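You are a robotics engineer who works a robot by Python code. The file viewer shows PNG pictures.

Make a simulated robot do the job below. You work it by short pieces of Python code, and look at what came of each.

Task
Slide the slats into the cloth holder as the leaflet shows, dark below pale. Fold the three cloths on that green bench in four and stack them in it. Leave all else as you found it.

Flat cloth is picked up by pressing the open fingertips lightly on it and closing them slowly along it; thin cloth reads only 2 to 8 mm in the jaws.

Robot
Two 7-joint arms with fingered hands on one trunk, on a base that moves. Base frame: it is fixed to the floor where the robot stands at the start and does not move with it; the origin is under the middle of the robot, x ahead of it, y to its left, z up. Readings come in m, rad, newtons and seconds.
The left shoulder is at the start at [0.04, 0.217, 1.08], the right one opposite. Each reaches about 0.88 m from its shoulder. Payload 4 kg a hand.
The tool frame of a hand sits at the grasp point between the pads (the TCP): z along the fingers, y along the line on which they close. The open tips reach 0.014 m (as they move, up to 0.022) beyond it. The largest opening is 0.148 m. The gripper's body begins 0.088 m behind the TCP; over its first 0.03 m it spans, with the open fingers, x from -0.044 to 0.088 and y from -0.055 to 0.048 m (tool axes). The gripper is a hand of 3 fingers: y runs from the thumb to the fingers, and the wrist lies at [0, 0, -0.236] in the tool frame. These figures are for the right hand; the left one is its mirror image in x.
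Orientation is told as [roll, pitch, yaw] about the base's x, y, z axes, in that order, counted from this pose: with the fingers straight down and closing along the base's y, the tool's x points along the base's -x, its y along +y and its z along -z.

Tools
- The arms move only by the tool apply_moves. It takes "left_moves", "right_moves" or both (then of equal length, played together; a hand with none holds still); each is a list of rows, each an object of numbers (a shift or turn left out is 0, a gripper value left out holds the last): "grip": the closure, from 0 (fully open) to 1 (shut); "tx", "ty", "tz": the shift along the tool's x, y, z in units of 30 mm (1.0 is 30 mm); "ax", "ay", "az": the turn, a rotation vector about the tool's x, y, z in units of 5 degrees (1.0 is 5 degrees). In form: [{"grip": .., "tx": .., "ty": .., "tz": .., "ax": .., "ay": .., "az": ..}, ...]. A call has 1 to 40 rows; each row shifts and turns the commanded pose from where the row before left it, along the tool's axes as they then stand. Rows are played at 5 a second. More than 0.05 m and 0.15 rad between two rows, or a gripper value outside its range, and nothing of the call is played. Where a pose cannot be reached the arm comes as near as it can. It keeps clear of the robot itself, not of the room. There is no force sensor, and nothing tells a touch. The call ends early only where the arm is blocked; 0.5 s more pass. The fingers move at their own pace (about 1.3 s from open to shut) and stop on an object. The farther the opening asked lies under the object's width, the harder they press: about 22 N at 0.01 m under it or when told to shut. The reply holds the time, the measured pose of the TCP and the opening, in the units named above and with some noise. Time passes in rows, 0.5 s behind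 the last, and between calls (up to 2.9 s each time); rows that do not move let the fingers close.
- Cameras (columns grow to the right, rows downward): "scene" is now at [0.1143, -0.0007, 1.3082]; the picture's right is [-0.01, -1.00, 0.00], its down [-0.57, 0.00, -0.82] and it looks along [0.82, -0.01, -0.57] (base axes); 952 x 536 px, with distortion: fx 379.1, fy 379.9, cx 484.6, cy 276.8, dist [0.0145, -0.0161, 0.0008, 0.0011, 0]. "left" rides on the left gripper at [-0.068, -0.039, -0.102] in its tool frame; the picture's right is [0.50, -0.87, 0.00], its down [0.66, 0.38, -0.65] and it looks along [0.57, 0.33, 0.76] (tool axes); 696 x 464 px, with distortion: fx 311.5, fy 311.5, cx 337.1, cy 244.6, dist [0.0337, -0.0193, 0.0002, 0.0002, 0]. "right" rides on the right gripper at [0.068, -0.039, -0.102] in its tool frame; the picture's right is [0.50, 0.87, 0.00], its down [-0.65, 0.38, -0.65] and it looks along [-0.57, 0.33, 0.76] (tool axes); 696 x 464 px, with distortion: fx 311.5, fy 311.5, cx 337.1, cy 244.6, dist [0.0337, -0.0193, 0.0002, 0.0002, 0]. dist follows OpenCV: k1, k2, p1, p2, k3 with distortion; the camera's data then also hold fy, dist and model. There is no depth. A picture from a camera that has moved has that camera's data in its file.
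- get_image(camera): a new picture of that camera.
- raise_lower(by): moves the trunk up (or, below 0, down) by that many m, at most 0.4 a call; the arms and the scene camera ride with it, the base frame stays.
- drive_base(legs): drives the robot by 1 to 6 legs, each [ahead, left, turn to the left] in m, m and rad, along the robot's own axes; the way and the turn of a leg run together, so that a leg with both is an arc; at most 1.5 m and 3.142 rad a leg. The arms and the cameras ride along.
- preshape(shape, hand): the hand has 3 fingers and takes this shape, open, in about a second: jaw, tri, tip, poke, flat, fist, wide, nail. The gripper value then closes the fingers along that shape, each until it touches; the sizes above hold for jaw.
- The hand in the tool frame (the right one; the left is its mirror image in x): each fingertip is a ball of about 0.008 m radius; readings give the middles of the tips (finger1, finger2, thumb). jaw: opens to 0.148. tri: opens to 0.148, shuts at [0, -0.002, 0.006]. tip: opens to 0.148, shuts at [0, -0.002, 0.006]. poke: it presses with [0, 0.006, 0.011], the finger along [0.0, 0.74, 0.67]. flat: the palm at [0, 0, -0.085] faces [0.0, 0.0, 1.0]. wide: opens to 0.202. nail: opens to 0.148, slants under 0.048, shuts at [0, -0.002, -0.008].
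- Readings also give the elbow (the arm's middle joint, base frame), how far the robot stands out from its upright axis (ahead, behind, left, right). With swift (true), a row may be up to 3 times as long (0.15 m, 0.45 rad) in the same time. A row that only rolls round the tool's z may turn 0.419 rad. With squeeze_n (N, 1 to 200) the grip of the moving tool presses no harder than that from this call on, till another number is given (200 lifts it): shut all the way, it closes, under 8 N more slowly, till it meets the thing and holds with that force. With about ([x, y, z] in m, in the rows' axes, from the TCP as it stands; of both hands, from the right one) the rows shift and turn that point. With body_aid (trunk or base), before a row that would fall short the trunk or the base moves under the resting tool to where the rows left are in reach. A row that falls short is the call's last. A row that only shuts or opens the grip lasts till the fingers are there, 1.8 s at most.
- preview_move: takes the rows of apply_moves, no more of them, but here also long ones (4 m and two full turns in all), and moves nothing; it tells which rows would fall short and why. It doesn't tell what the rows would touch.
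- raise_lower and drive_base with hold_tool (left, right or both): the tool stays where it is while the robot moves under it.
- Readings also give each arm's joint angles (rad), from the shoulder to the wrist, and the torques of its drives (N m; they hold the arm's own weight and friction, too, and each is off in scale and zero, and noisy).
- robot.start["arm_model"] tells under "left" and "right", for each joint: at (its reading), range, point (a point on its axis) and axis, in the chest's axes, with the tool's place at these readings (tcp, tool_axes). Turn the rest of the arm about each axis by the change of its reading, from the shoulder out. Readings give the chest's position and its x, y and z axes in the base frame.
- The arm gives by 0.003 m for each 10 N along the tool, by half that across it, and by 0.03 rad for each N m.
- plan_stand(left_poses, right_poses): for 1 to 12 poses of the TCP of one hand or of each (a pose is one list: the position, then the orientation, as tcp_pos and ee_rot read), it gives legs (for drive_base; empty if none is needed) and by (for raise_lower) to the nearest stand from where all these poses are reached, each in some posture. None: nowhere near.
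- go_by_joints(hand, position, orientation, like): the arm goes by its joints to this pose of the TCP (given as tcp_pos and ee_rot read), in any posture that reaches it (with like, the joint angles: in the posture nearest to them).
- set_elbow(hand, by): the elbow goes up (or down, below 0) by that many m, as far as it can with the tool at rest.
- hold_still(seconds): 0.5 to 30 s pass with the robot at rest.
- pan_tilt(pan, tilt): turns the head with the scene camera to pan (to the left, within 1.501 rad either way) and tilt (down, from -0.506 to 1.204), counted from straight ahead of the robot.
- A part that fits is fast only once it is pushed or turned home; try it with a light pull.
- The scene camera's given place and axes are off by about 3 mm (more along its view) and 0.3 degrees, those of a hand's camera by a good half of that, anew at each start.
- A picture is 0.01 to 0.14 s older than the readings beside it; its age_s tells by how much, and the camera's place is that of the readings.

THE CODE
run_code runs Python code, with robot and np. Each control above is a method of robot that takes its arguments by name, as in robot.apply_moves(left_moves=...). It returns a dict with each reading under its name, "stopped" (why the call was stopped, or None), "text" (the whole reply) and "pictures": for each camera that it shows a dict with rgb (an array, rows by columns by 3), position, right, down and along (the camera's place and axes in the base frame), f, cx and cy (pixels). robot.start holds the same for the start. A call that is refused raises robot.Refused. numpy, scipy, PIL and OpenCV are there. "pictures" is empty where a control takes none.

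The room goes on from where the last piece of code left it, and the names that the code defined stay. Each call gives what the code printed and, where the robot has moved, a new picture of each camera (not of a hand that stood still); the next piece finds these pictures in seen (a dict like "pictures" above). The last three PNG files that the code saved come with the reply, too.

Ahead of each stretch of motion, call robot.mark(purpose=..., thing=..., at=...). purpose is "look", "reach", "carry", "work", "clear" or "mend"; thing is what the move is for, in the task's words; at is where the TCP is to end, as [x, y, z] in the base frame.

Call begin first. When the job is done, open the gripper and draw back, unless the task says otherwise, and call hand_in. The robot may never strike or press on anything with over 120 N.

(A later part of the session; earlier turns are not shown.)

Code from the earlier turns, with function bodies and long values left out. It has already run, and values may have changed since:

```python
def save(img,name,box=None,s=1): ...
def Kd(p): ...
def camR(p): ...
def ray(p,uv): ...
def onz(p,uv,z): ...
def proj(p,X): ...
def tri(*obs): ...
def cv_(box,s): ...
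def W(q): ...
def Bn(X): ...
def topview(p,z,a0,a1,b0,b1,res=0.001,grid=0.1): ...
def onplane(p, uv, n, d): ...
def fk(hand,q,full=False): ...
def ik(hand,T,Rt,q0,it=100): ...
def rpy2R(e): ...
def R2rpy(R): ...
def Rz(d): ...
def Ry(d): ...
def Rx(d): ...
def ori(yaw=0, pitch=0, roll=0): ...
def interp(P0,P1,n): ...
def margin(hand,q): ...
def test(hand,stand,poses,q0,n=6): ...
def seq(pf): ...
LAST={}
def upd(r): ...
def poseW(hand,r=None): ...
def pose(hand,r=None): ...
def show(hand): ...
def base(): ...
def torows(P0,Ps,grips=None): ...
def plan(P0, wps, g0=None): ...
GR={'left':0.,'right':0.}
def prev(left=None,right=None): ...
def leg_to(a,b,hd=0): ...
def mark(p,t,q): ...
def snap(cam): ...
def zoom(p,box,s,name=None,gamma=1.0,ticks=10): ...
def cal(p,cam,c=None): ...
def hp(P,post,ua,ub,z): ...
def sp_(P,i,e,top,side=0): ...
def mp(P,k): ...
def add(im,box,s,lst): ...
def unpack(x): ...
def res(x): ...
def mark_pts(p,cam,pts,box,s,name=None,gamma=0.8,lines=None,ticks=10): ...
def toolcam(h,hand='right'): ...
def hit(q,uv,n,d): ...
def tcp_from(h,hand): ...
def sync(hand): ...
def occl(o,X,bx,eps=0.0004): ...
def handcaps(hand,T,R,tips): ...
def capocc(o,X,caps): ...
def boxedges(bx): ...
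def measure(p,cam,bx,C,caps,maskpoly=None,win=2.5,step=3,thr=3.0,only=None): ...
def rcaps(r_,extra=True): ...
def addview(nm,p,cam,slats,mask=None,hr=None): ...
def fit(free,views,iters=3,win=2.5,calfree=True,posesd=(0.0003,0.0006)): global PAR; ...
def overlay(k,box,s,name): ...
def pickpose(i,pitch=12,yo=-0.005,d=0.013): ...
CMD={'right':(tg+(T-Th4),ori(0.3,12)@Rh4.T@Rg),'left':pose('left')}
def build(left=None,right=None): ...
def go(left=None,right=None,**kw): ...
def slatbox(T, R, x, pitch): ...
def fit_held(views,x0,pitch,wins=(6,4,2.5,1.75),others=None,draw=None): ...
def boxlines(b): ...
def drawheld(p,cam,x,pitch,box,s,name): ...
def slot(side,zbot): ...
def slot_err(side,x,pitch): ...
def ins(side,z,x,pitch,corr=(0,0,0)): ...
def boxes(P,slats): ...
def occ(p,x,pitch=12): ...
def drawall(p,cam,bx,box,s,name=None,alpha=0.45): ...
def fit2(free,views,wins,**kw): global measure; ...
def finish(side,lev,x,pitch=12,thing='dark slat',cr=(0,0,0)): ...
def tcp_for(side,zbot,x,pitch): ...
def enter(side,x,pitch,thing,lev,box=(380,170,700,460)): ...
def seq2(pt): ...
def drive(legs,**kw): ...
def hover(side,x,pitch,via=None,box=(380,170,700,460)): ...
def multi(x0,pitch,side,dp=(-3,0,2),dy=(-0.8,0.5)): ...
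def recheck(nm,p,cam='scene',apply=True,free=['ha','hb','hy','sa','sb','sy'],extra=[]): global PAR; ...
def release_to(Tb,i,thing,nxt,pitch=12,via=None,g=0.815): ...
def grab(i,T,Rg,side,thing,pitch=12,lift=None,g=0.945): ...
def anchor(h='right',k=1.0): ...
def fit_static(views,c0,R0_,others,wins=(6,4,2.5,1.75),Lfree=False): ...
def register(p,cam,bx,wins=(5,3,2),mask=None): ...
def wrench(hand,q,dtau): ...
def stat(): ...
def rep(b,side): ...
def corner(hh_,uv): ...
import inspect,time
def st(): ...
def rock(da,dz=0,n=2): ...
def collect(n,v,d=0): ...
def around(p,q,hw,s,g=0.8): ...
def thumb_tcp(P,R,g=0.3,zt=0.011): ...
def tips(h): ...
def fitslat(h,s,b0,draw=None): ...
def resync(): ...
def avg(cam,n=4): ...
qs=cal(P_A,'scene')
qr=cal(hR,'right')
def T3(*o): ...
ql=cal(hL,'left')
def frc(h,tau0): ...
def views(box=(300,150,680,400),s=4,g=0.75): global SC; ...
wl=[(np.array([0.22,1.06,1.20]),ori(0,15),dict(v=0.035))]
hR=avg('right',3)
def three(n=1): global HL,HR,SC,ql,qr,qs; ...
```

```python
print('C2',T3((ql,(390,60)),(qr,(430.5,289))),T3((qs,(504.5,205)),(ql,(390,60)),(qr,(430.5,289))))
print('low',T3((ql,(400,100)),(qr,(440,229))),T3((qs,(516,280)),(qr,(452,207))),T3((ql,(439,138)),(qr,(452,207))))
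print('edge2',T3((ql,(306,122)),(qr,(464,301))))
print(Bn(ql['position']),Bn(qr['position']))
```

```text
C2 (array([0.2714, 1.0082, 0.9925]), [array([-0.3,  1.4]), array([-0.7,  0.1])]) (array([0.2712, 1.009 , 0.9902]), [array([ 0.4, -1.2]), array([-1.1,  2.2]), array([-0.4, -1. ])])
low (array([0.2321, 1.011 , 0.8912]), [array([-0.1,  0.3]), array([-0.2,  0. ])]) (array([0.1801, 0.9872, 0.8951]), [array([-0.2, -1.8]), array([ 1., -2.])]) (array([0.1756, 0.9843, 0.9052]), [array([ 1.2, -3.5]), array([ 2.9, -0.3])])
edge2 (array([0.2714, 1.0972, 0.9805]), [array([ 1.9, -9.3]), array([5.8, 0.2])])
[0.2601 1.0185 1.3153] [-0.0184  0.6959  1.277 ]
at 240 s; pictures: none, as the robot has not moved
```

```python
def stand_now(): return (*Bn(np.array(LAST['chest position'])),np.degrees(base()[2]))
uu,vv=np.meshgrid(np.linspace(0,1,28),np.linspace(0.35,0.783,44))
LEAF=np.c_[0.031+0.149*uu.ravel(),vv.ravel(),0.803+0.262*uu.ravel()]
uu,vv=np.meshgrid(np.linspace(0.10,0.455,36),np.linspace(0.8,0.952,16))
TOTE=np.c_[uu.ravel(),np.full(uu.size,1.284),vv.ravel()]
uu,vv=np.meshgrid(np.linspace(1.284,1.72,44),np.linspace(0.8,0.952,16));TOTE=np.r_[TOTE,np.c_[np.full(uu.size,0.10),uu.ravel(),vv.ravel()]]
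uu,vv=np.meshgrid(np.linspace(1.284,1.72,44),np.linspace(0.95,1.3,30));TOTE=np.r_[TOTE,np.c_[0.455+(vv.ravel()-0.95)*0.15,uu.ravel(),vv.ravel()]]
def armcaps(h,q,stand,g=0.6):
    Rc=Rz(stand[3]);c=np.array(stand[:3]);t,R,pts,axs=fk(h,q,True);T=Rc@t+c;R=Rc@R;P=pts@Rc.T+c
    r_=0.008+0.074*(1-g);tp=[[r_*.866,r_*.5,.006],[-r_*.866,r_*.5,.006],[0,-r_,.006]];sx=1 if h=='right' else -1
    cp=handcaps(h,T,R,tp)+[(T+R@np.array([0.04*sx,-0.023,-0.14]),T+R@np.array([0.075*sx,-0.043,-0.11]),0.022)]
    cp+=[(P[1],P[3],0.07),(P[3],P[4],0.065),(P[4],P[5],0.052),(P[5],P[5]+1e-4,0.065)]
    return cp
def dseg(X,A,B):
    d=B-A;t=np.clip((X-A)@d/(d@d),0,1);return np.linalg.norm(X-A-t[:,None]*d,axis=1).min()
def clr(cp,X): return min(dseg(X,A,B)-r_ for A,B,r_ in cp)
def capcap(c1,c2): return min(clr(c1,A+np.linspace(0,1,8)[:,None]*(B-A))-r_ for A,B,r_ in c2)
def check(left=None,right=None,stand=None,verbose=True):
    stand=stand or stand_now();Rc=Rz(stand[3]);c=np.array(stand[:3]);Q={}
    for h,w in(('left',left),('right',right)):
        q=np.array(LAST[h+'_joint angles']);Q[h]=[]
        if w is None: Q[h]=[(q,0,GR[h])];continue
        Ps,gs,_=plan(CMD[h],w,GR[h]);g=GR[h]
        for (T,R),g_ in zip(Ps,gs):
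            g=g if g_ is None else g_;q,e=ik(h,Rc.T@(T-c),Rc.T@R,q,30);Q[h].append((q,e,g))
    n=max(len(v) for v in Q.values());out=[]
    for i in range(n):
        (a,ea,ga),(b,eb,gb)=[Q[h][min(i,len(Q[h])-1)] for h in('left','right')]
        ca,cb=armcaps('left',a,stand,ga),armcaps('right',b,stand,gb)
        out.append([clr(ca,TOTE),clr(ca,LEAF),clr(cb,LEAF),clr(cb,TOTE),capcap(ca,cb),-ea,-eb,margin('left',a).min(),margin('right',b).min()])
    o=np.array(out)
    if verbose: print(n,'rows; min',dict(zip(['L-tote','L-leaf','R-leaf','R-tote','L-R','ikL','ikR','jmL','jmR'],[(round(float(o[:,k].min()),3),int(o[:,k].argmin())) for k in range(9)])),'q',a.round(2),b.round(2))
    return o
dL=np.array([0,0.08,0.03]);C2=np.array([0.271,1.008,0.991])+dL
Rg=ori(80,55)
Tg=C2+np.array([0,0.022,0.02])
Tpre=Tg-Rg[:,2]*0.09
wl=[(CMD['left'][0]+dL,None,dict(n=8))]
wr=[(Tpre,Rg,dict(g=0.6,w=0.145))]
o=check(wl,wr+[(Tg,Rg)]);print(o[:,[2,4]].round(3).T)
prev(left=wl,right=wr+[(Tg,Rg)])
```

```text
14 rows; min {'L-tote': (0.263, 7), 'L-leaf': (0.283, 0), 'R-leaf': (0.019, 13), 'R-tote': (0.173, 13), 'L-R': (0.085, 11), 'ikL': (-0.0, 7), 'ikR': (-0.0, 10), 'jmL': (0.697, 0), 'jmR': (0.226, 1)} q [ 2.01  0.46 -1.6   1.7  -2.04  1.95 -0.98] [ 1.12  0.39 -1.12  1.51 -1.87  1.07  0.76]
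[[0.12  0.104 0.084 0.071 0.076 0.095 0.08  0.064 0.069 0.082 0.059 0.045 0.032 0.019]
 [0.213 0.193 0.175 0.158 0.144 0.131 0.122 0.116 0.104 0.097 0.092 0.085 0.087 0.095]]
14 rows: every row is in reach
left fingertips at the last pose, as now bent (base frame): [[1.238, 0.64, 1.229], [1.229, 0.645, 1.229], [1.225, 0.631, 1.227]]
right fingertips at the last pose, as now bent (base frame): [[1.223, 0.59, 1.002], [1.258, 0.628, 1.076], [1.298, 0.556, 1.039]]
at 240 s; pictures: scene
```

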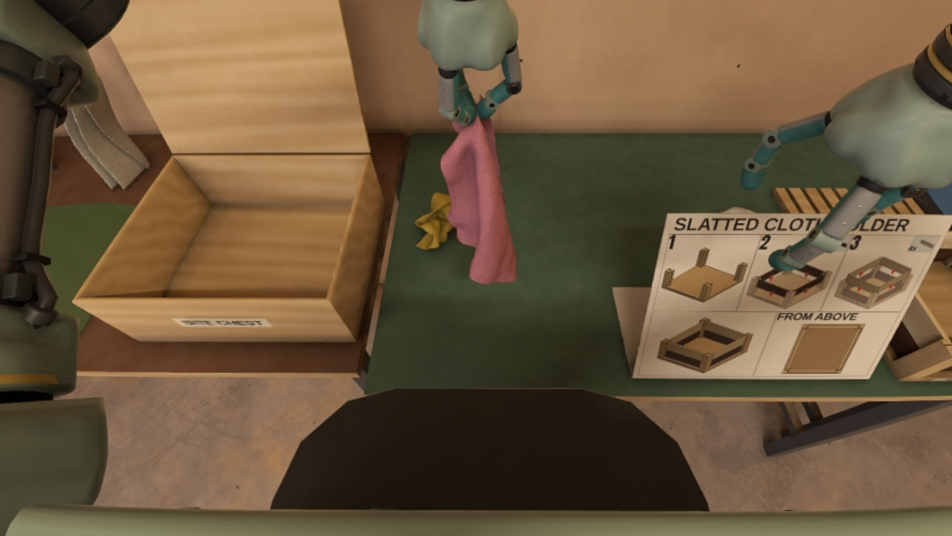

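```python
dL=np.array([0,0.07,0.075]);C2=np.array([0.271,1.008,0.991])+dL
Rg=ori(80,52)
Tg=C2+np.array([0,0.022,0.02])
Tpre=Tg-Rg[:,2]*0.09
wl=[(CMD['left'][0]+dL*0.1,None,dict(n=1)),(CMD['left'][0]+dL*0.9,None,dict(n=4)),(CMD['left'][0]+dL,None,dict(n=1))]
wr=[(Tpre,Rg,dict(g=0.6,w=0.145))]
o=check(wl,wr+[(Tg,Rg)])
mark('reach','pink cloth',Tg)
r=go(left=wl,right=wr)
def now():
    st_=stand_now();ca,cb=[armcaps(h,LAST[h+'_joint angles'],st_,GR[h]) for h in('left','right')]
    print('clear L-tote %.3f R-leaf %.3f L-R %.3f'%(clr(ca,TOTE),clr(cb,LEAF),capcap(ca,cb)),'elbows',Bn(np.array(LAST['left_elbow'])).round(2),Bn(np.array(LAST['right_elbow'])).round(2))
now()
```

```text
14 rows; min {'L-tote': (0.273, 5), 'L-leaf': (0.283, 0), 'R-leaf': (0.052, 13), 'R-tote': (0.209, 13), 'L-R': (0.08, 11), 'ikL': (-0.0, 5), 'ikR': (-0.0, 10), 'jmL': (0.688, 0), 'jmR': (0.242, 0)} q [ 2.09  0.41 -1.6   1.59 -2.    2.02 -1.06] [ 1.21  0.4  -1.1   1.54 -1.9   1.2   0.81]
left [0.2204 1.1283 1.2747] [  0.1  -15.24   0.06] gap 0.0169 q [ 2.11  0.42 -1.6   1.62 -1.99  2.01 -1.04]
   err mm [ 0.4 -1.7 -0.3] deg [ 0.09 -0.24  0.09]
right [0.2572 1.0265 1.1422] [ -0.14 -52.42  79.93] gap 0.0573 q [ 1.27  0.58 -1.01  1.68 -1.82  1.32  0.78]
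   err mm [-1.5 -3.6  0.8] deg [ 0.4  -0.16 -0.18]
clear L-tote 0.278 R-leaf 0.098 L-R 0.086 elbows [0.04 1.38 1.44] [0.05 0.64 1.19]
at 245 s; pictures: scene, right, left
```

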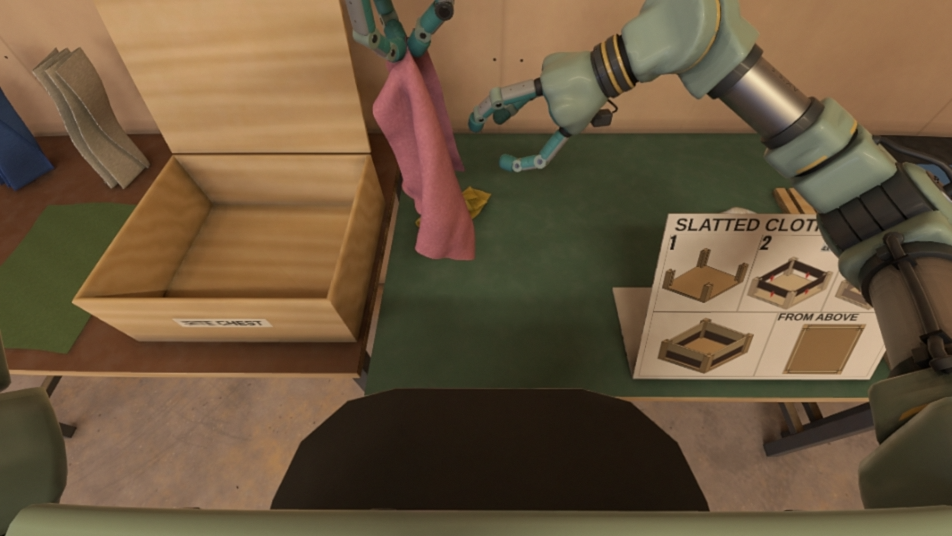

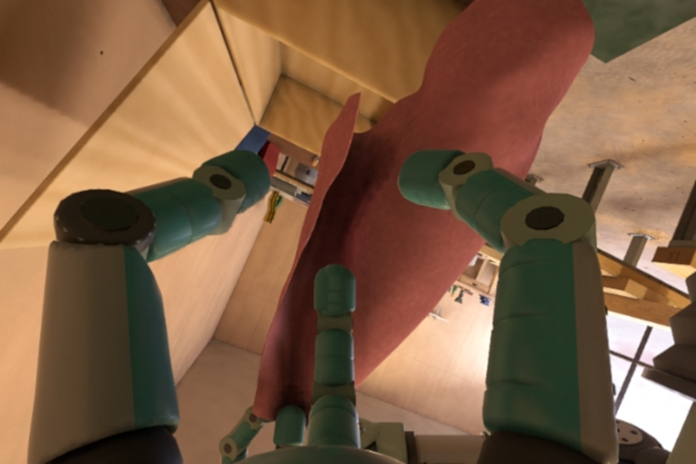

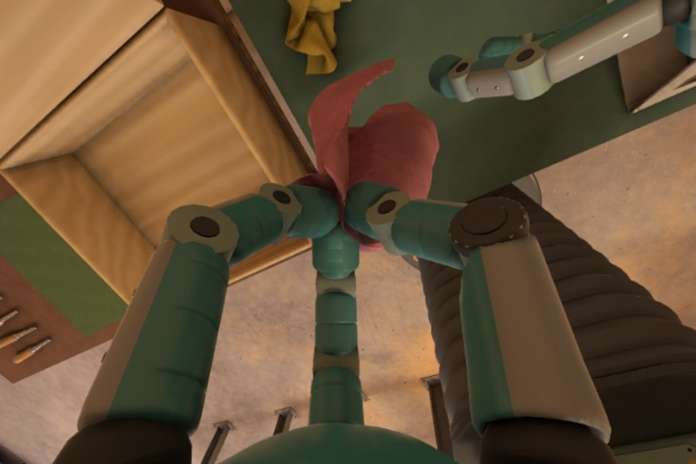

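```python
three();time.sleep(0.1);three()
zoom(SC,(360,30,560,270),4,'a.png',0.75,10);zoom(HL,(280,20,540,220),4,'b.png',0.7,10);zoom(HR,(240,40,440,300),4,'c.png',0.7,10)
```

```text
at 245 s; pictures: a.png, b.png, c.png
```

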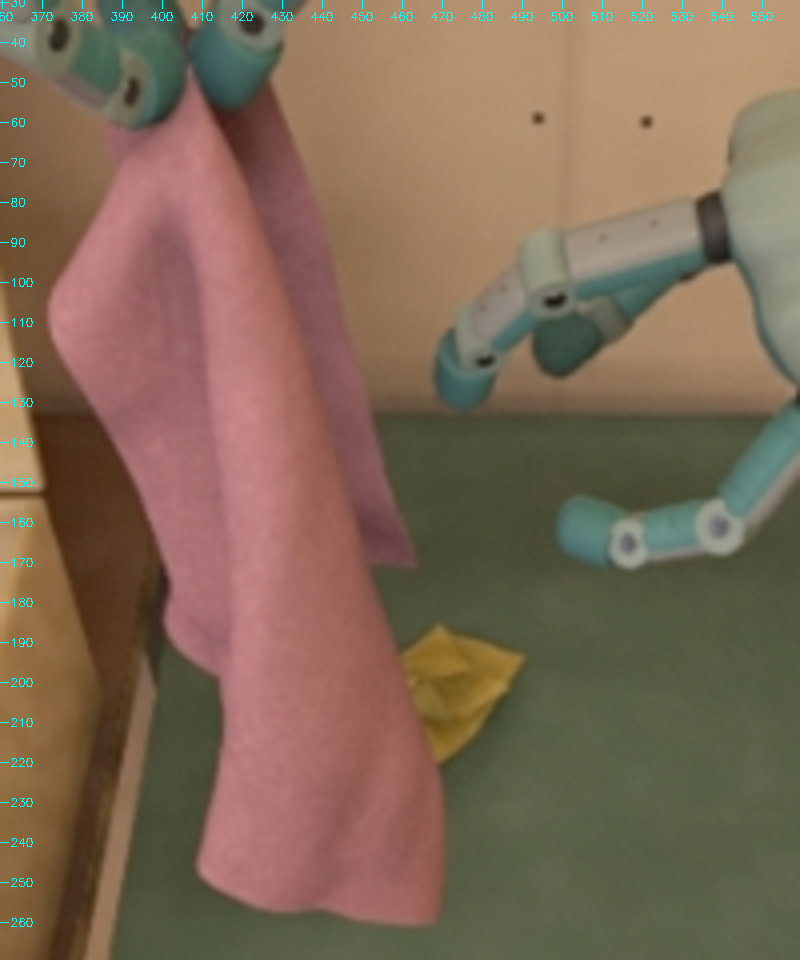

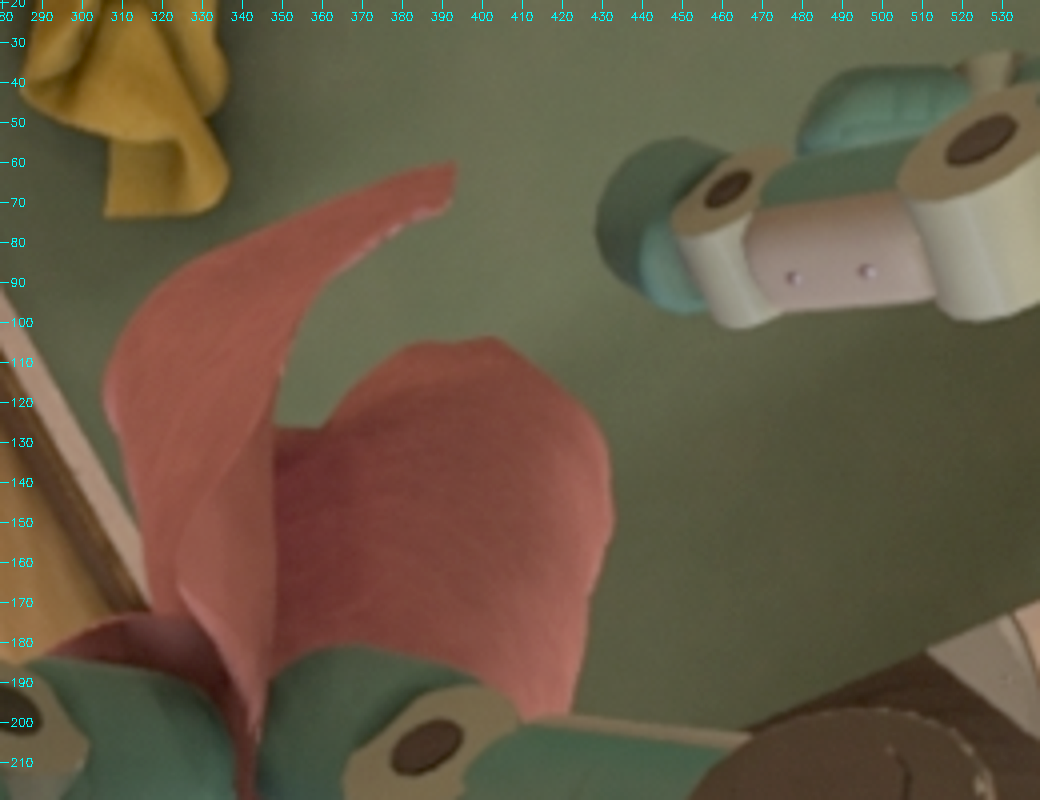

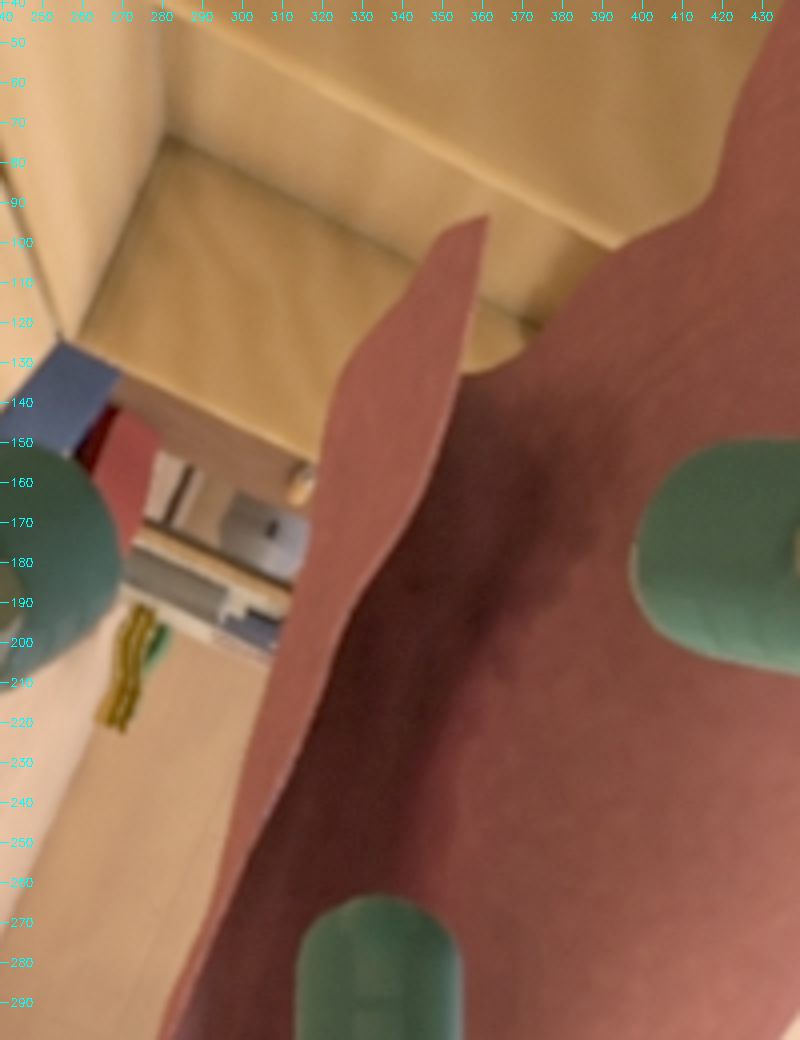

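```python
C2,e=T3((qs,(463.5,172)),(ql,(393,59.5)),(qr,(361,93)));print(C2,e)
Tg=C2+np.array([0.001,0.023,0.018])-0.004*Rg[:,2]
Tm=Tg-0.035*Rg[:,2]
r=go(right=[(Tm,Rg,dict(n=2,g=0.68)),(Tg,Rg,dict(n=3)),(None,None,dict(n=4,g=1.0)),(None,None,dict(n=1))])
print(LAST['right_fingertips']);now()
three();zoom(SC,(360,30,560,270),4,'a.png',0.75,10)
```

```text
[0.2688 1.0771 1.0629] [array([ 0.7, -0.3]), array([-0.5,  2.4]), array([-1.5, -1.3])]
right [0.2689 1.0949 1.0847] [ -0.2  -52.3   80.02] gap 0.0 q [ 1.2   0.42 -1.08  1.59 -1.92  1.21  0.83]
   err mm [-0.3 -2.1  1.4] deg [ 0.28 -0.17 -0.13]
[[0.0068, 0.0055, 0.0079], [-0.0048, 0.0048, 0.0075], [0.0001, -0.0088, 0.0075]]
clear L-tote 0.278 R-leaf 0.052 L-R 0.099 elbows [0.04 1.38 1.44] [0.07 0.7  1.16]
at 252 s; pictures: scene, right, a.png
```

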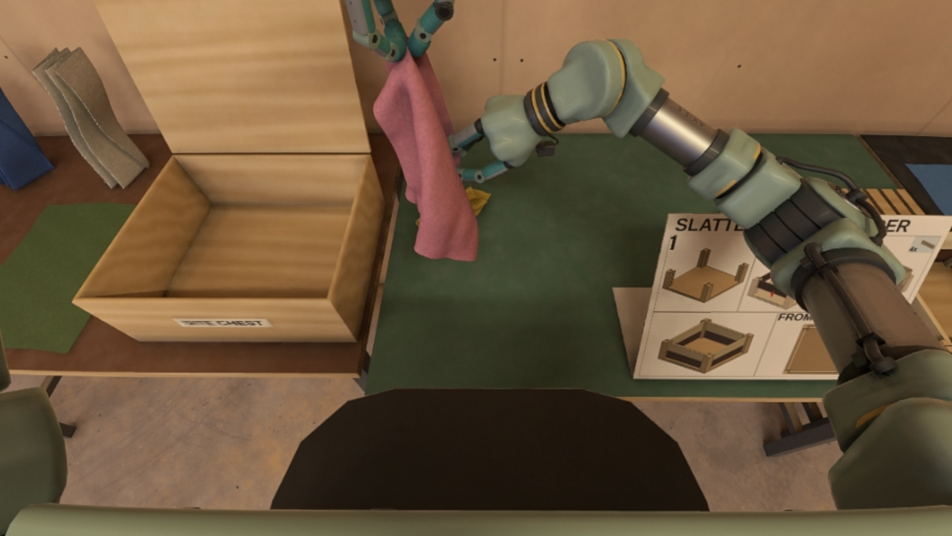

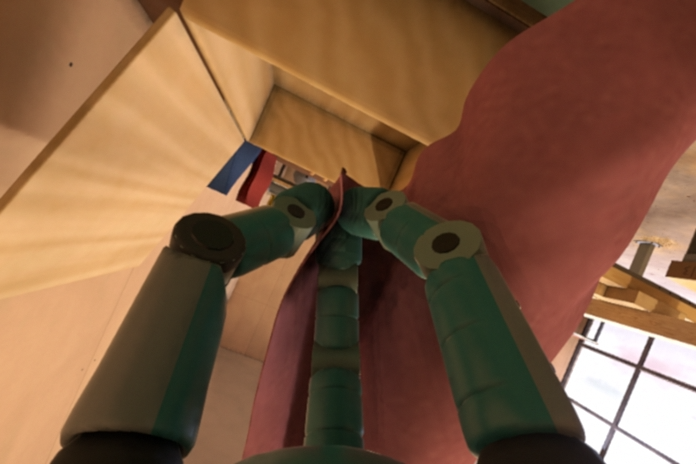

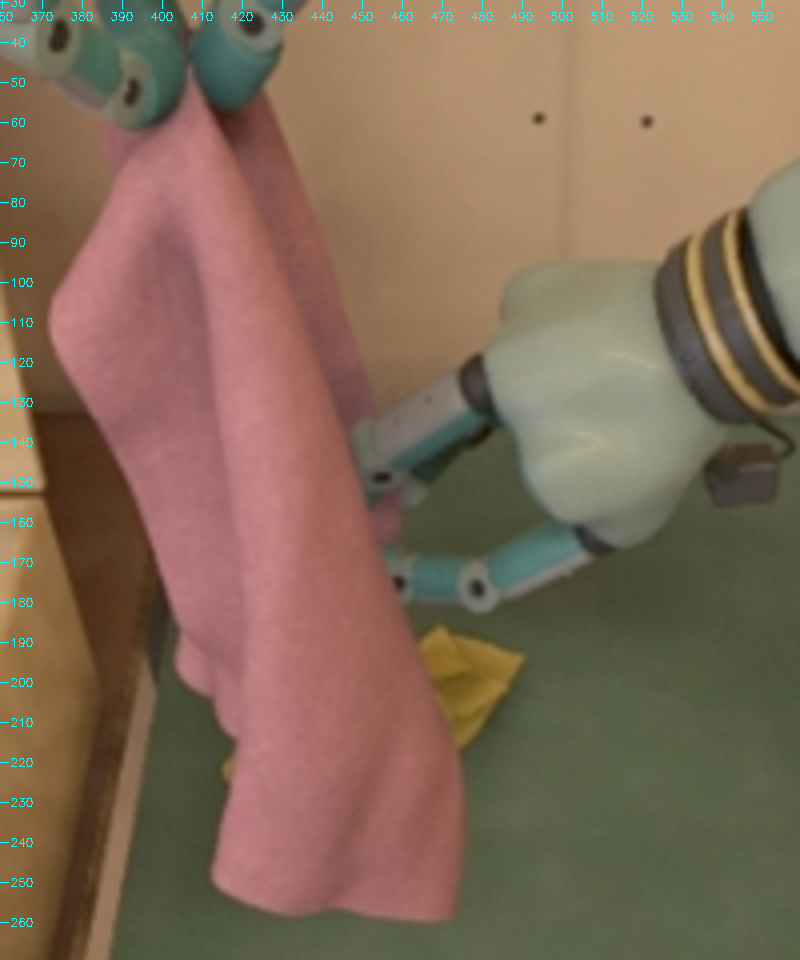

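```python
RL=ori(-70,10);RR=ori(90,14)
wl=[(np.array([0.22,1.15,1.15]),RL,dict(n=10))]
wr=[(np.array([0.245,1.0,1.11]),ori(85,33),dict(n=5)),(np.array([0.22,0.95,1.15]),RR,dict(n=5))]
o=check(wl,wr)
mark('work','pink cloth',wr[-1][0])
if o[:,2].min()>0.03 and o[:,4].min()>0.01:
    r=go(left=wl,right=wr);now();three();zoom(SC,(340,60,640,330),4,'a.png',0.75,20)
```

```text
10 rows; min {'L-tote': (0.217, 9), 'L-leaf': (0.343, 9), 'R-leaf': (0.066, 0), 'R-tote': (0.228, 0), 'L-R': (0.082, 8), 'ikL': (-0.0, 0), 'ikR': (-0.0, 1), 'jmL': (0.768, 9), 'jmR': (0.848, 0)} q [ 1.87  0.55 -1.66  1.65 -1.82  1.73 -2.23] [ 1.71  0.53 -1.44  1.61 -1.92  1.88  0.51]
left [0.2198 1.1493 1.15  ] [  0.23 -10.16 -70.02] gap 0.0174 q [ 1.87  0.56 -1.65  1.68 -1.83  1.74 -2.22]
   err mm [-0.2 -0.7  0. ] deg [-0.07 -0.27  0.02]
right [0.2194 0.9501 1.1504] [  0.1  -14.15  89.63] gap 0.0 q [ 1.73  0.54 -1.44  1.62 -1.92  1.88  0.53]
   err mm [-0.6  0.1  0.4] deg [ 0.15  0.09 -0.35]
clear L-tote 0.222 R-leaf 0.152 L-R 0.086 elbows [0.05 1.42 1.36] [0.07 0.66 1.32]
at 258 s; pictures: scene, right, left, a.png
```

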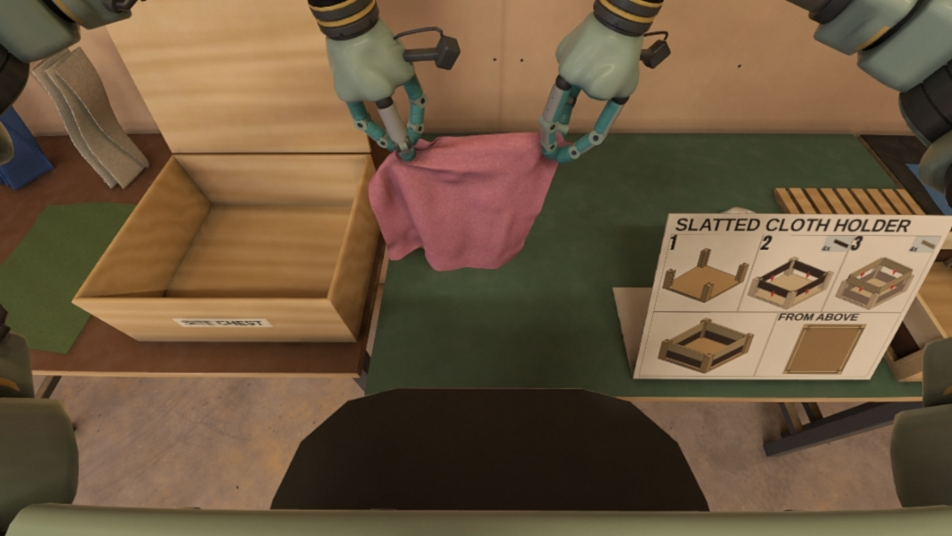

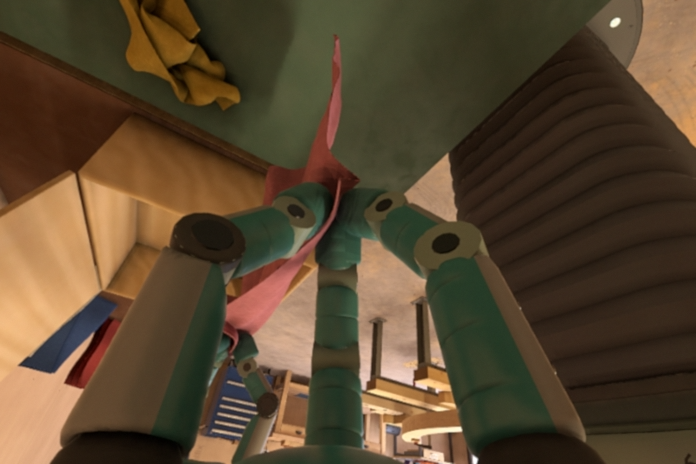

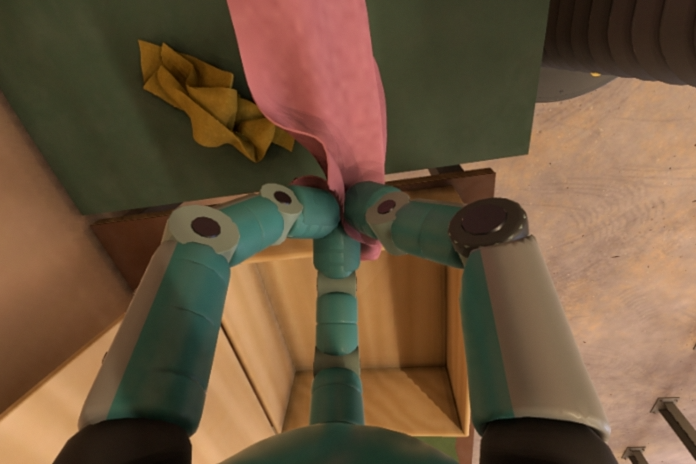

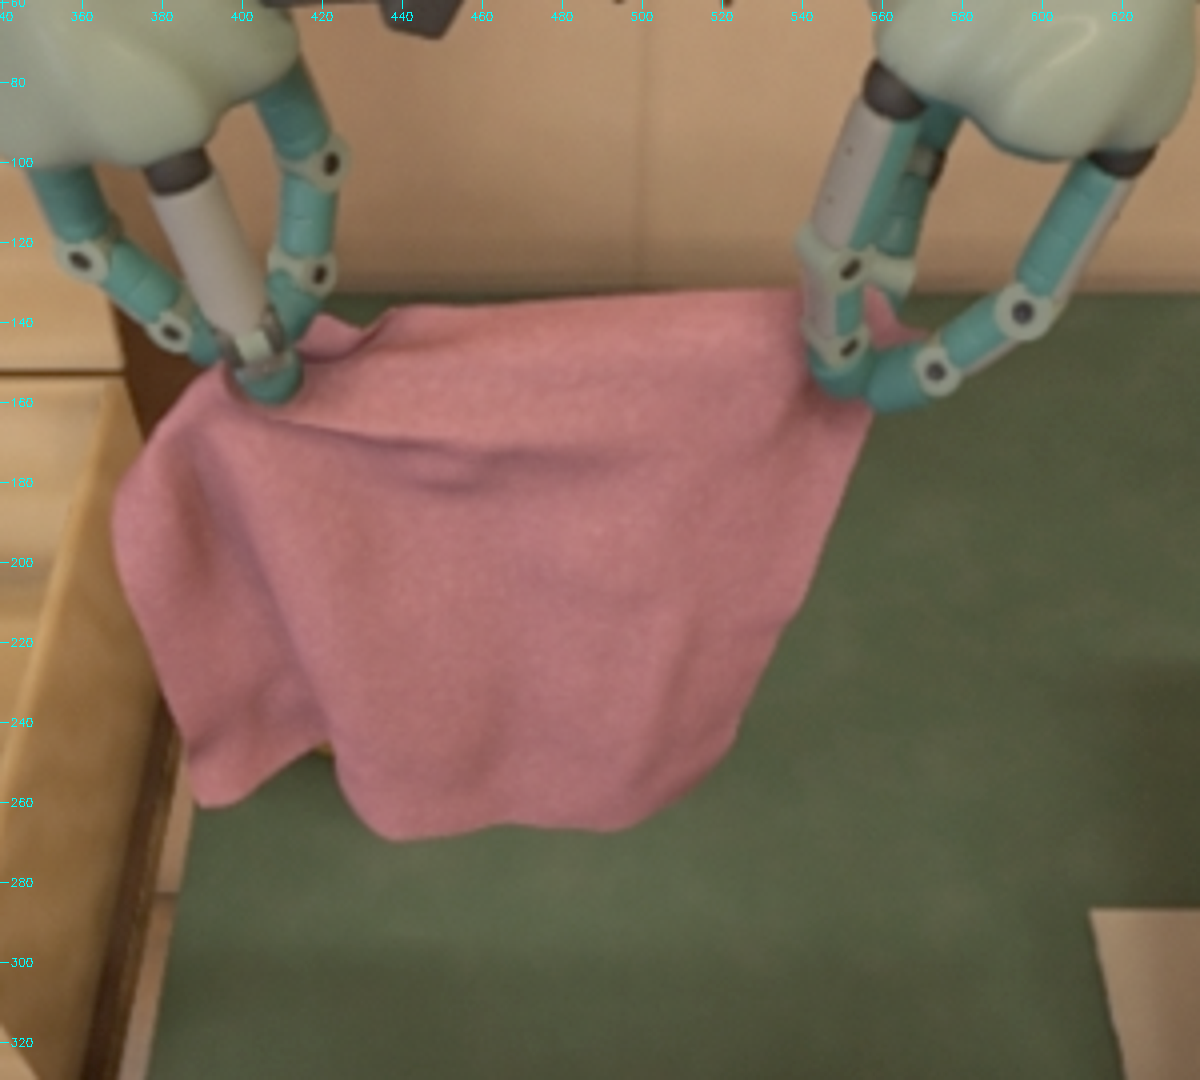

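```python
def ona(q,uv,a):
    o=Bn(np.array(q['position']));d=Bn(np.array(q['position'])+ray(q,uv))-o;return o+d*(a-o[0])/d[0]
for uv in[(390,261),(440,269),(497,267),(523,245),(368,190),(440,137),(540,132)]: print(uv,ona(qs,uv,0.215).round(3))
print(T3((qs,(523,245)),(qr,(335,35))),T3((qs,(497,267)),(qr,(335,35))))
def two(pts,bL,bR,RL,RR):
    return [(np.array([a,bL,z]),RL,dict(o)) for a,z,o in pts],[(np.array([a,bR,z]),RR,dict(o)) for a,z,o in pts]
pts=[(0.06,1.07,dict(n=5)),(0.08,1.02,dict(n=2)),(0.24,0.87,dict(n=8)),(0.17,0.92,dict(n=3)),(0.06,0.83,dict(n=5))]
for RR_ in(ori(90,10),ori(90,0),ori(90,-8)):
    wl,wr=two(pts,1.152,0.95,RL,RR_);o=check(wl,wr)
```

```text
(390, 261) [0.215 1.221 0.898]
(440, 269) [0.215 1.13  0.873]
(497, 267) [0.215 1.022 0.881]
(523, 245) [0.215 0.978 0.947]
(368, 190) [0.215 1.216 1.074]
(440, 137) [0.215 1.101 1.165]
(540, 132) [0.215 0.976 1.172]
(array([0.2382, 0.9754, 0.919 ]), [array([-0.3, -0.2]), array([ 0.7, -0.5])]) (array([0.2376, 1.0135, 0.8409]), [array([3.5, 2.3]), array([-6.3,  5.1])])
23 rows; min {'L-tote': (0.06, 21), 'L-leaf': (0.281, 11), 'R-leaf': (0.013, 14), 'R-tote': (0.284, 19), 'L-R': (0.08, 14), 'ikL': (-0.0, 14), 'ikR': (-0.0, 14), 'jmL': (0.164, 4), 'jmR': (0.222, 4)} q [ 1.23  0.64 -1.9   2.12 -2.55  1.32 -1.54] [ 1.09  0.61 -1.7   2.07 -2.53  1.48  1.11]
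23 rows; min {'L-tote': (0.06, 21), 'L-leaf': (0.281, 11), 'R-leaf': (0.027, 14), 'R-tote': (0.276, 16), 'L-R': (0.06, 13), 'ikL': (-0.0, 14), 'ikR': (-0.0, 14), 'jmL': (0.164, 4), 'jmR': (0.273, 4)} q [ 1.23  0.64 -1.9   2.12 -2.55  1.32 -1.54] [ 1.19  0.48 -1.82  2.03 -2.56  1.63  1.16]
23 rows; min {'L-tote': (0.06, 21), 'L-leaf': (0.281, 11), 'R-leaf': (0.04, 22), 'R-tote': (0.258, 22), 'L-R': (0.042, 12), 'ikL': (-0.0, 14), 'ikR': (-0.0, 4), 'jmL': (0.164, 4), 'jmR': (0.316, 22)} q [ 1.23  0.64 -1.9   2.12 -2.55  1.32 -1.54] [ 1.25  0.37 -1.9   1.98 -2.55  1.74  1.19]
at 258 s; pictures: none, as the robot has not moved
```

```python
wl,wr=two(pts,1.152,0.95,RL,ori(90,3))
s0_=stand_now();print(np.round(s0_,3))
for st_ in[(s0_[0],s0_[1],1.33,0),(s0_[0],1.14,1.27,0),(s0_[0],1.14,1.33,0),(s0_[0]-0.02,1.2,1.27,-15),(s0_[0]-0.03,1.14,1.30,0)]:
    print(np.round(st_,2));o=check(wl,wr,stand=st_)
```

```text
[-0.293  1.037  1.267  0.501]
[-0.29  1.04  1.33  0.  ]
23 rows; min {'L-tote': (0.06, 21), 'L-leaf': (0.281, 11), 'R-leaf': (0.041, 14), 'R-tote': (0.279, 15), 'L-R': (0.066, 14), 'ikL': (-0.0, 14), 'ikR': (-0.0, 14), 'jmL': (0.154, 4), 'jmR': (0.25, 22)} q [ 1.1   0.62 -1.93  1.98 -2.61  1.21 -1.54] [ 1.04  0.49 -1.81  1.89 -2.61  1.48  1.12]
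[-0.29  1.14  1.27  0.  ]
23 rows; min {'L-tote': (0.06, 21), 'L-leaf': (0.281, 11), 'R-leaf': (0.039, 14), 'R-tote': (0.279, 15), 'L-R': (0.066, 12), 'ikL': (-0.0, 14), 'ikR': (-0.0, 14), 'jmL': (0.289, 4), 'jmR': (0.185, 4)} q [ 1.25  0.35 -1.93  2.   -2.54  1.36 -1.37] [ 1.12  0.8  -1.74  2.1  -2.53  1.51  0.95]
[-0.29  1.14  1.33  0.  ]
23 rows; min {'L-tote': (0.06, 21), 'L-leaf': (0.281, 11), 'R-leaf': (0.055, 14), 'R-tote': (0.279, 15), 'L-R': (0.066, 12), 'ikL': (-0.0, 14), 'ikR': (-0.0, 14), 'jmL': (0.264, 22), 'jmR': (0.182, 4)} q [ 1.13  0.33 -1.96  1.86 -2.6   1.27 -1.39] [ 1.    0.76 -1.75  1.96 -2.59  1.4   0.95]
[ -0.31   1.2    1.27 -15.  ]
23 rows; min {'L-tote': (0.06, 21), 'L-leaf': (0.281, 11), 'R-leaf': (0.065, 9), 'R-tote': (0.279, 15), 'L-R': (0.066, 14), 'ikL': (-0.0, 14), 'ikR': (-0.0, 14), 'jmL': (0.27, 4), 'jmR': (0.489, 4)} q [ 1.23  0.45 -1.9   2.02 -2.58  1.39 -1.19] [ 1.2   0.61 -1.74  1.82 -2.37  1.48  0.59]
[-0.32  1.14  1.3   0.  ]
23 rows; min {'L-tote': (0.06, 21), 'L-leaf': (0.281, 11), 'R-leaf': (0.057, 14), 'R-tote': (0.279, 15), 'L-R': (0.066, 10), 'ikL': (-0.0, 14), 'ikR': (-0.0, 14), 'jmL': (0.371, 22), 'jmR': (0.291, 4)} q [ 1.2   0.34 -1.91  1.84 -2.49  1.28 -1.47] [ 1.08  0.76 -1.73  1.94 -2.49  1.44  0.88]
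at 258 s; pictures: none, as the robot has not moved
```

```python
RR=ori(90,2);RL=ori(-70,6)
pts=[(0.19,1.14,dict(n=1)),(0.06,1.09,dict(n=4)),(0.045,1.075,dict(n=1)),(0.08,1.045,dict(n=2)),(0.24,0.90,dict(n=9))]
wl,wr=two(pts,1.152,0.95,RL,RR)
wl[0]=(wl[0][0],None,wl[0][2]);wr[0]=(wr[0][0],None,wr[0][2])
o=check(wl,wr);rp=prev(wl,wr)
if o[:,2].min()>0.03 and 'every row' in rp['text']:
    mark('work','pink cloth',wr[-1][0])
    r=go(left=wl,right=wr);now();three();zoom(SC,(340,160,640,400),4,'a.png',0.75,20)
    save(topview(qs,0.803,-0.02,0.42,0.8,1.3,0.0005,0.05),'b.png')
```

```text
17 rows; min {'L-tote': (0.065, 15), 'L-leaf': (0.273, 13), 'R-leaf': (0.046, 16), 'R-tote': (0.278, 16), 'L-R': (0.056, 14), 'ikL': (-0.0, 16), 'ikR': (-0.0, 4), 'jmL': (0.146, 5), 'jmR': (0.212, 5)} q [ 1.44  0.46 -1.8   1.5  -2.05  1.39 -2.13] [ 1.37  0.38 -1.68  1.43 -2.19  1.6   0.61]
17 rows: every row is in reach
left fingertips at the last pose, as now bent (base frame): [[1.256, 0.633, 0.899], [1.258, 0.643, 0.899], [1.243, 0.642, 0.897]]
right fingertips at the last pose, as now bent (base frame): [[1.137, 0.469, 0.894], [1.143, 0.476, 0.894], [1.152, 0.465, 0.894]]
left [0.242  1.1529 0.8994] [ -0.01  -5.96 -69.97] gap 0.0174 q [ 1.45  0.46 -1.81  1.51 -2.05  1.38 -2.12]
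   err mm [ 2.   0.9 -0.6] deg [0.03 0.02 0.03]
right [0.2401 0.9501 0.9003] [-0.03 -1.93 89.9 ] gap 0.0 q [ 1.38  0.39 -1.68  1.45 -2.19  1.6   0.62]
   err mm [0.1 0.1 0.3] deg [-0.07 -0.03 -0.1 ]
clear L-tote 0.063 R-leaf 0.053 L-R 0.057 elbows [0.08 1.39 1.22] [0.08 0.71 1.2 ]
at 264 s; pictures: scene, right, left, a.png, b.png
```

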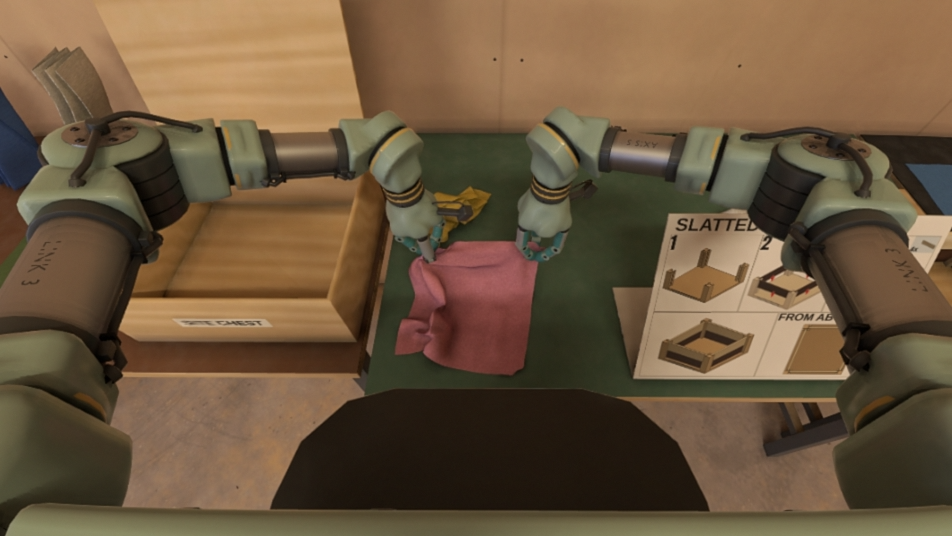

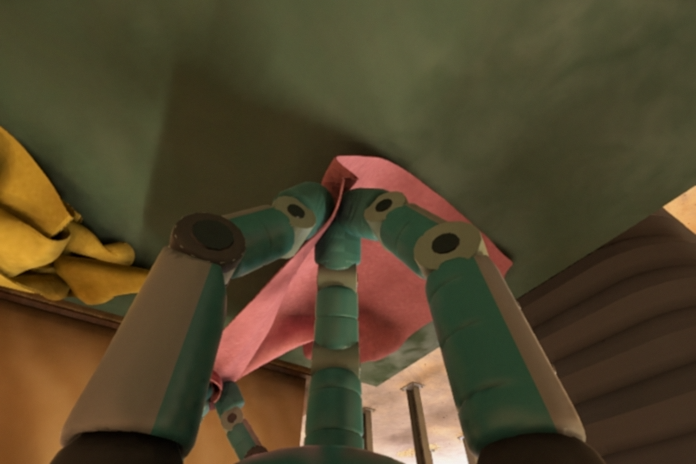

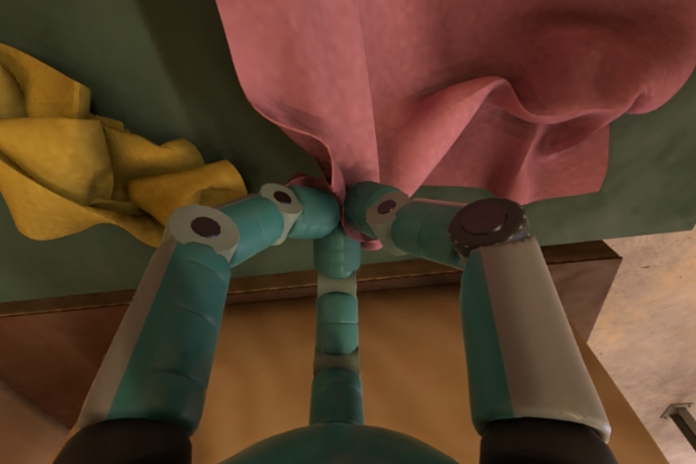

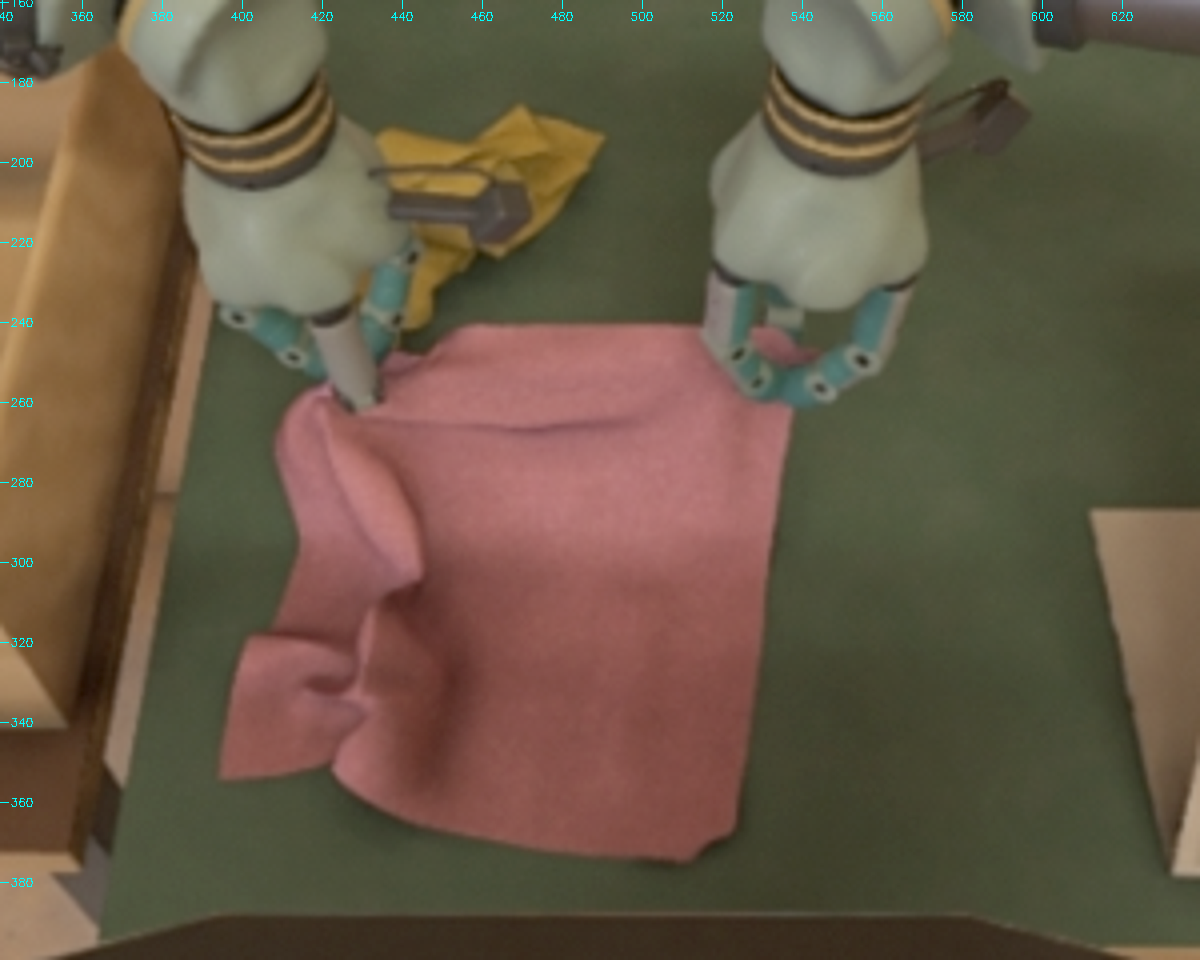

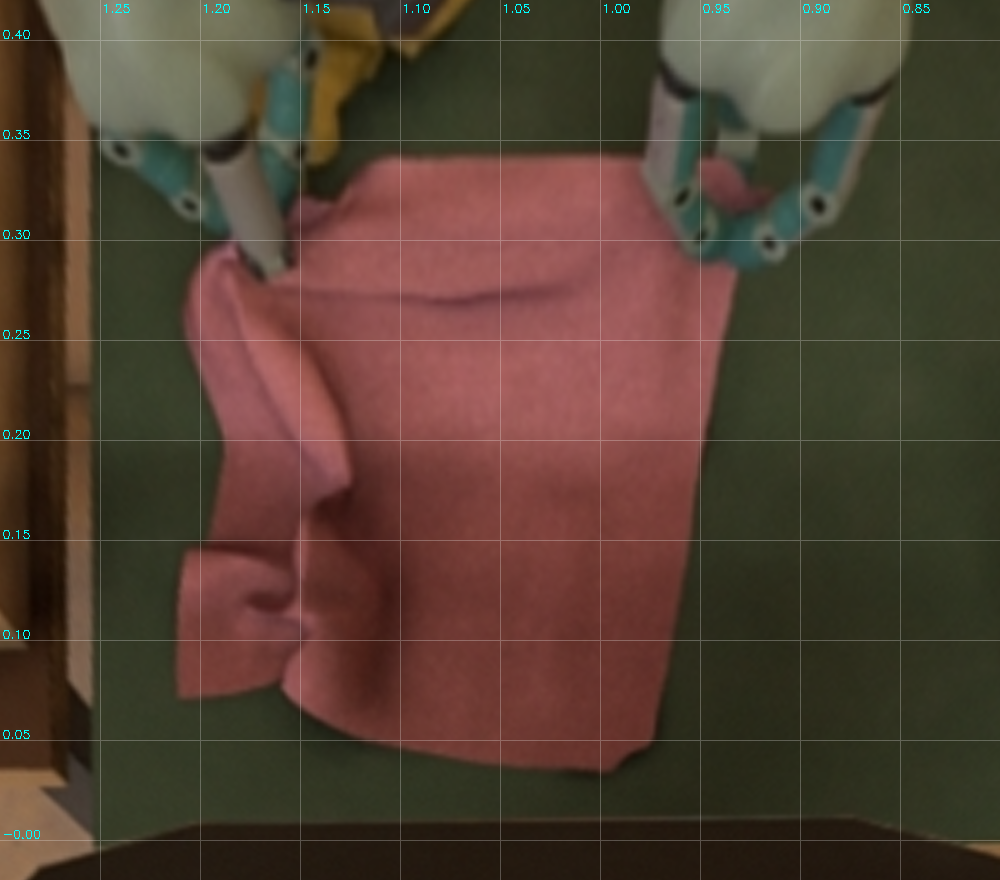

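```python
RgL=ori(-80,45)
wl=[(None,None,dict(n=3,g=0.6,ramp=False)),(np.array([0.23,1.17,0.97]),None,dict(n=2)),(np.array([0.21,1.16,1.11]),RgL,dict(n=6))]
wr=[(None,None,dict(n=3)),(np.array([0.235,0.95,0.96]),None,dict(n=2)),(np.array([0.225,0.97,1.24]),ori(90,12),dict(n=7)),(np.array([0.225,0.97,1.265]),None,dict(n=2))]
o=check(wl,wr)
mark('mend','pink cloth',wl[-1][0])
if o[:,2].min()>0.03 and o[:,4].min()>0.01:
    r=go(left=wl,right=wr);now()
```

```text
14 rows; min {'L-tote': (0.052, 3), 'L-leaf': (0.279, 0), 'R-leaf': (0.047, 0), 'R-tote': (0.278, 0), 'L-R': (0.056, 0), 'ikL': (-0.0, 0), 'ikR': (-0.0, 0), 'jmL': (0.523, 10), 'jmR': (0.676, 0)} q [ 1.45  0.9  -1.38  1.82 -1.53  1.18 -2.48] [ 1.97  0.4  -1.5   1.35 -1.84  2.07  0.35]
left [0.2106 1.1601 1.1091] [ -0.15 -44.67 -79.89] gap 0.0598 q [ 1.45  0.9  -1.36  1.84 -1.56  1.19 -2.46]
   err mm [ 0.6  0.1 -0.9] deg [0.3  0.16 0.  ]
right [0.2269 0.9689 1.2653] [  0.03 -12.24  89.85] gap 0.0 q [ 1.98  0.41 -1.51  1.37 -1.82  2.06  0.36]
   err mm [ 1.9 -1.1  0.3] deg [ 0.24  0.03 -0.14]
clear L-tote 0.157 R-leaf 0.259 L-R 0.156 elbows [-0.02  1.52  1.25] [0.06 0.71 1.41]
at 270 s; pictures: scene, right, left
```

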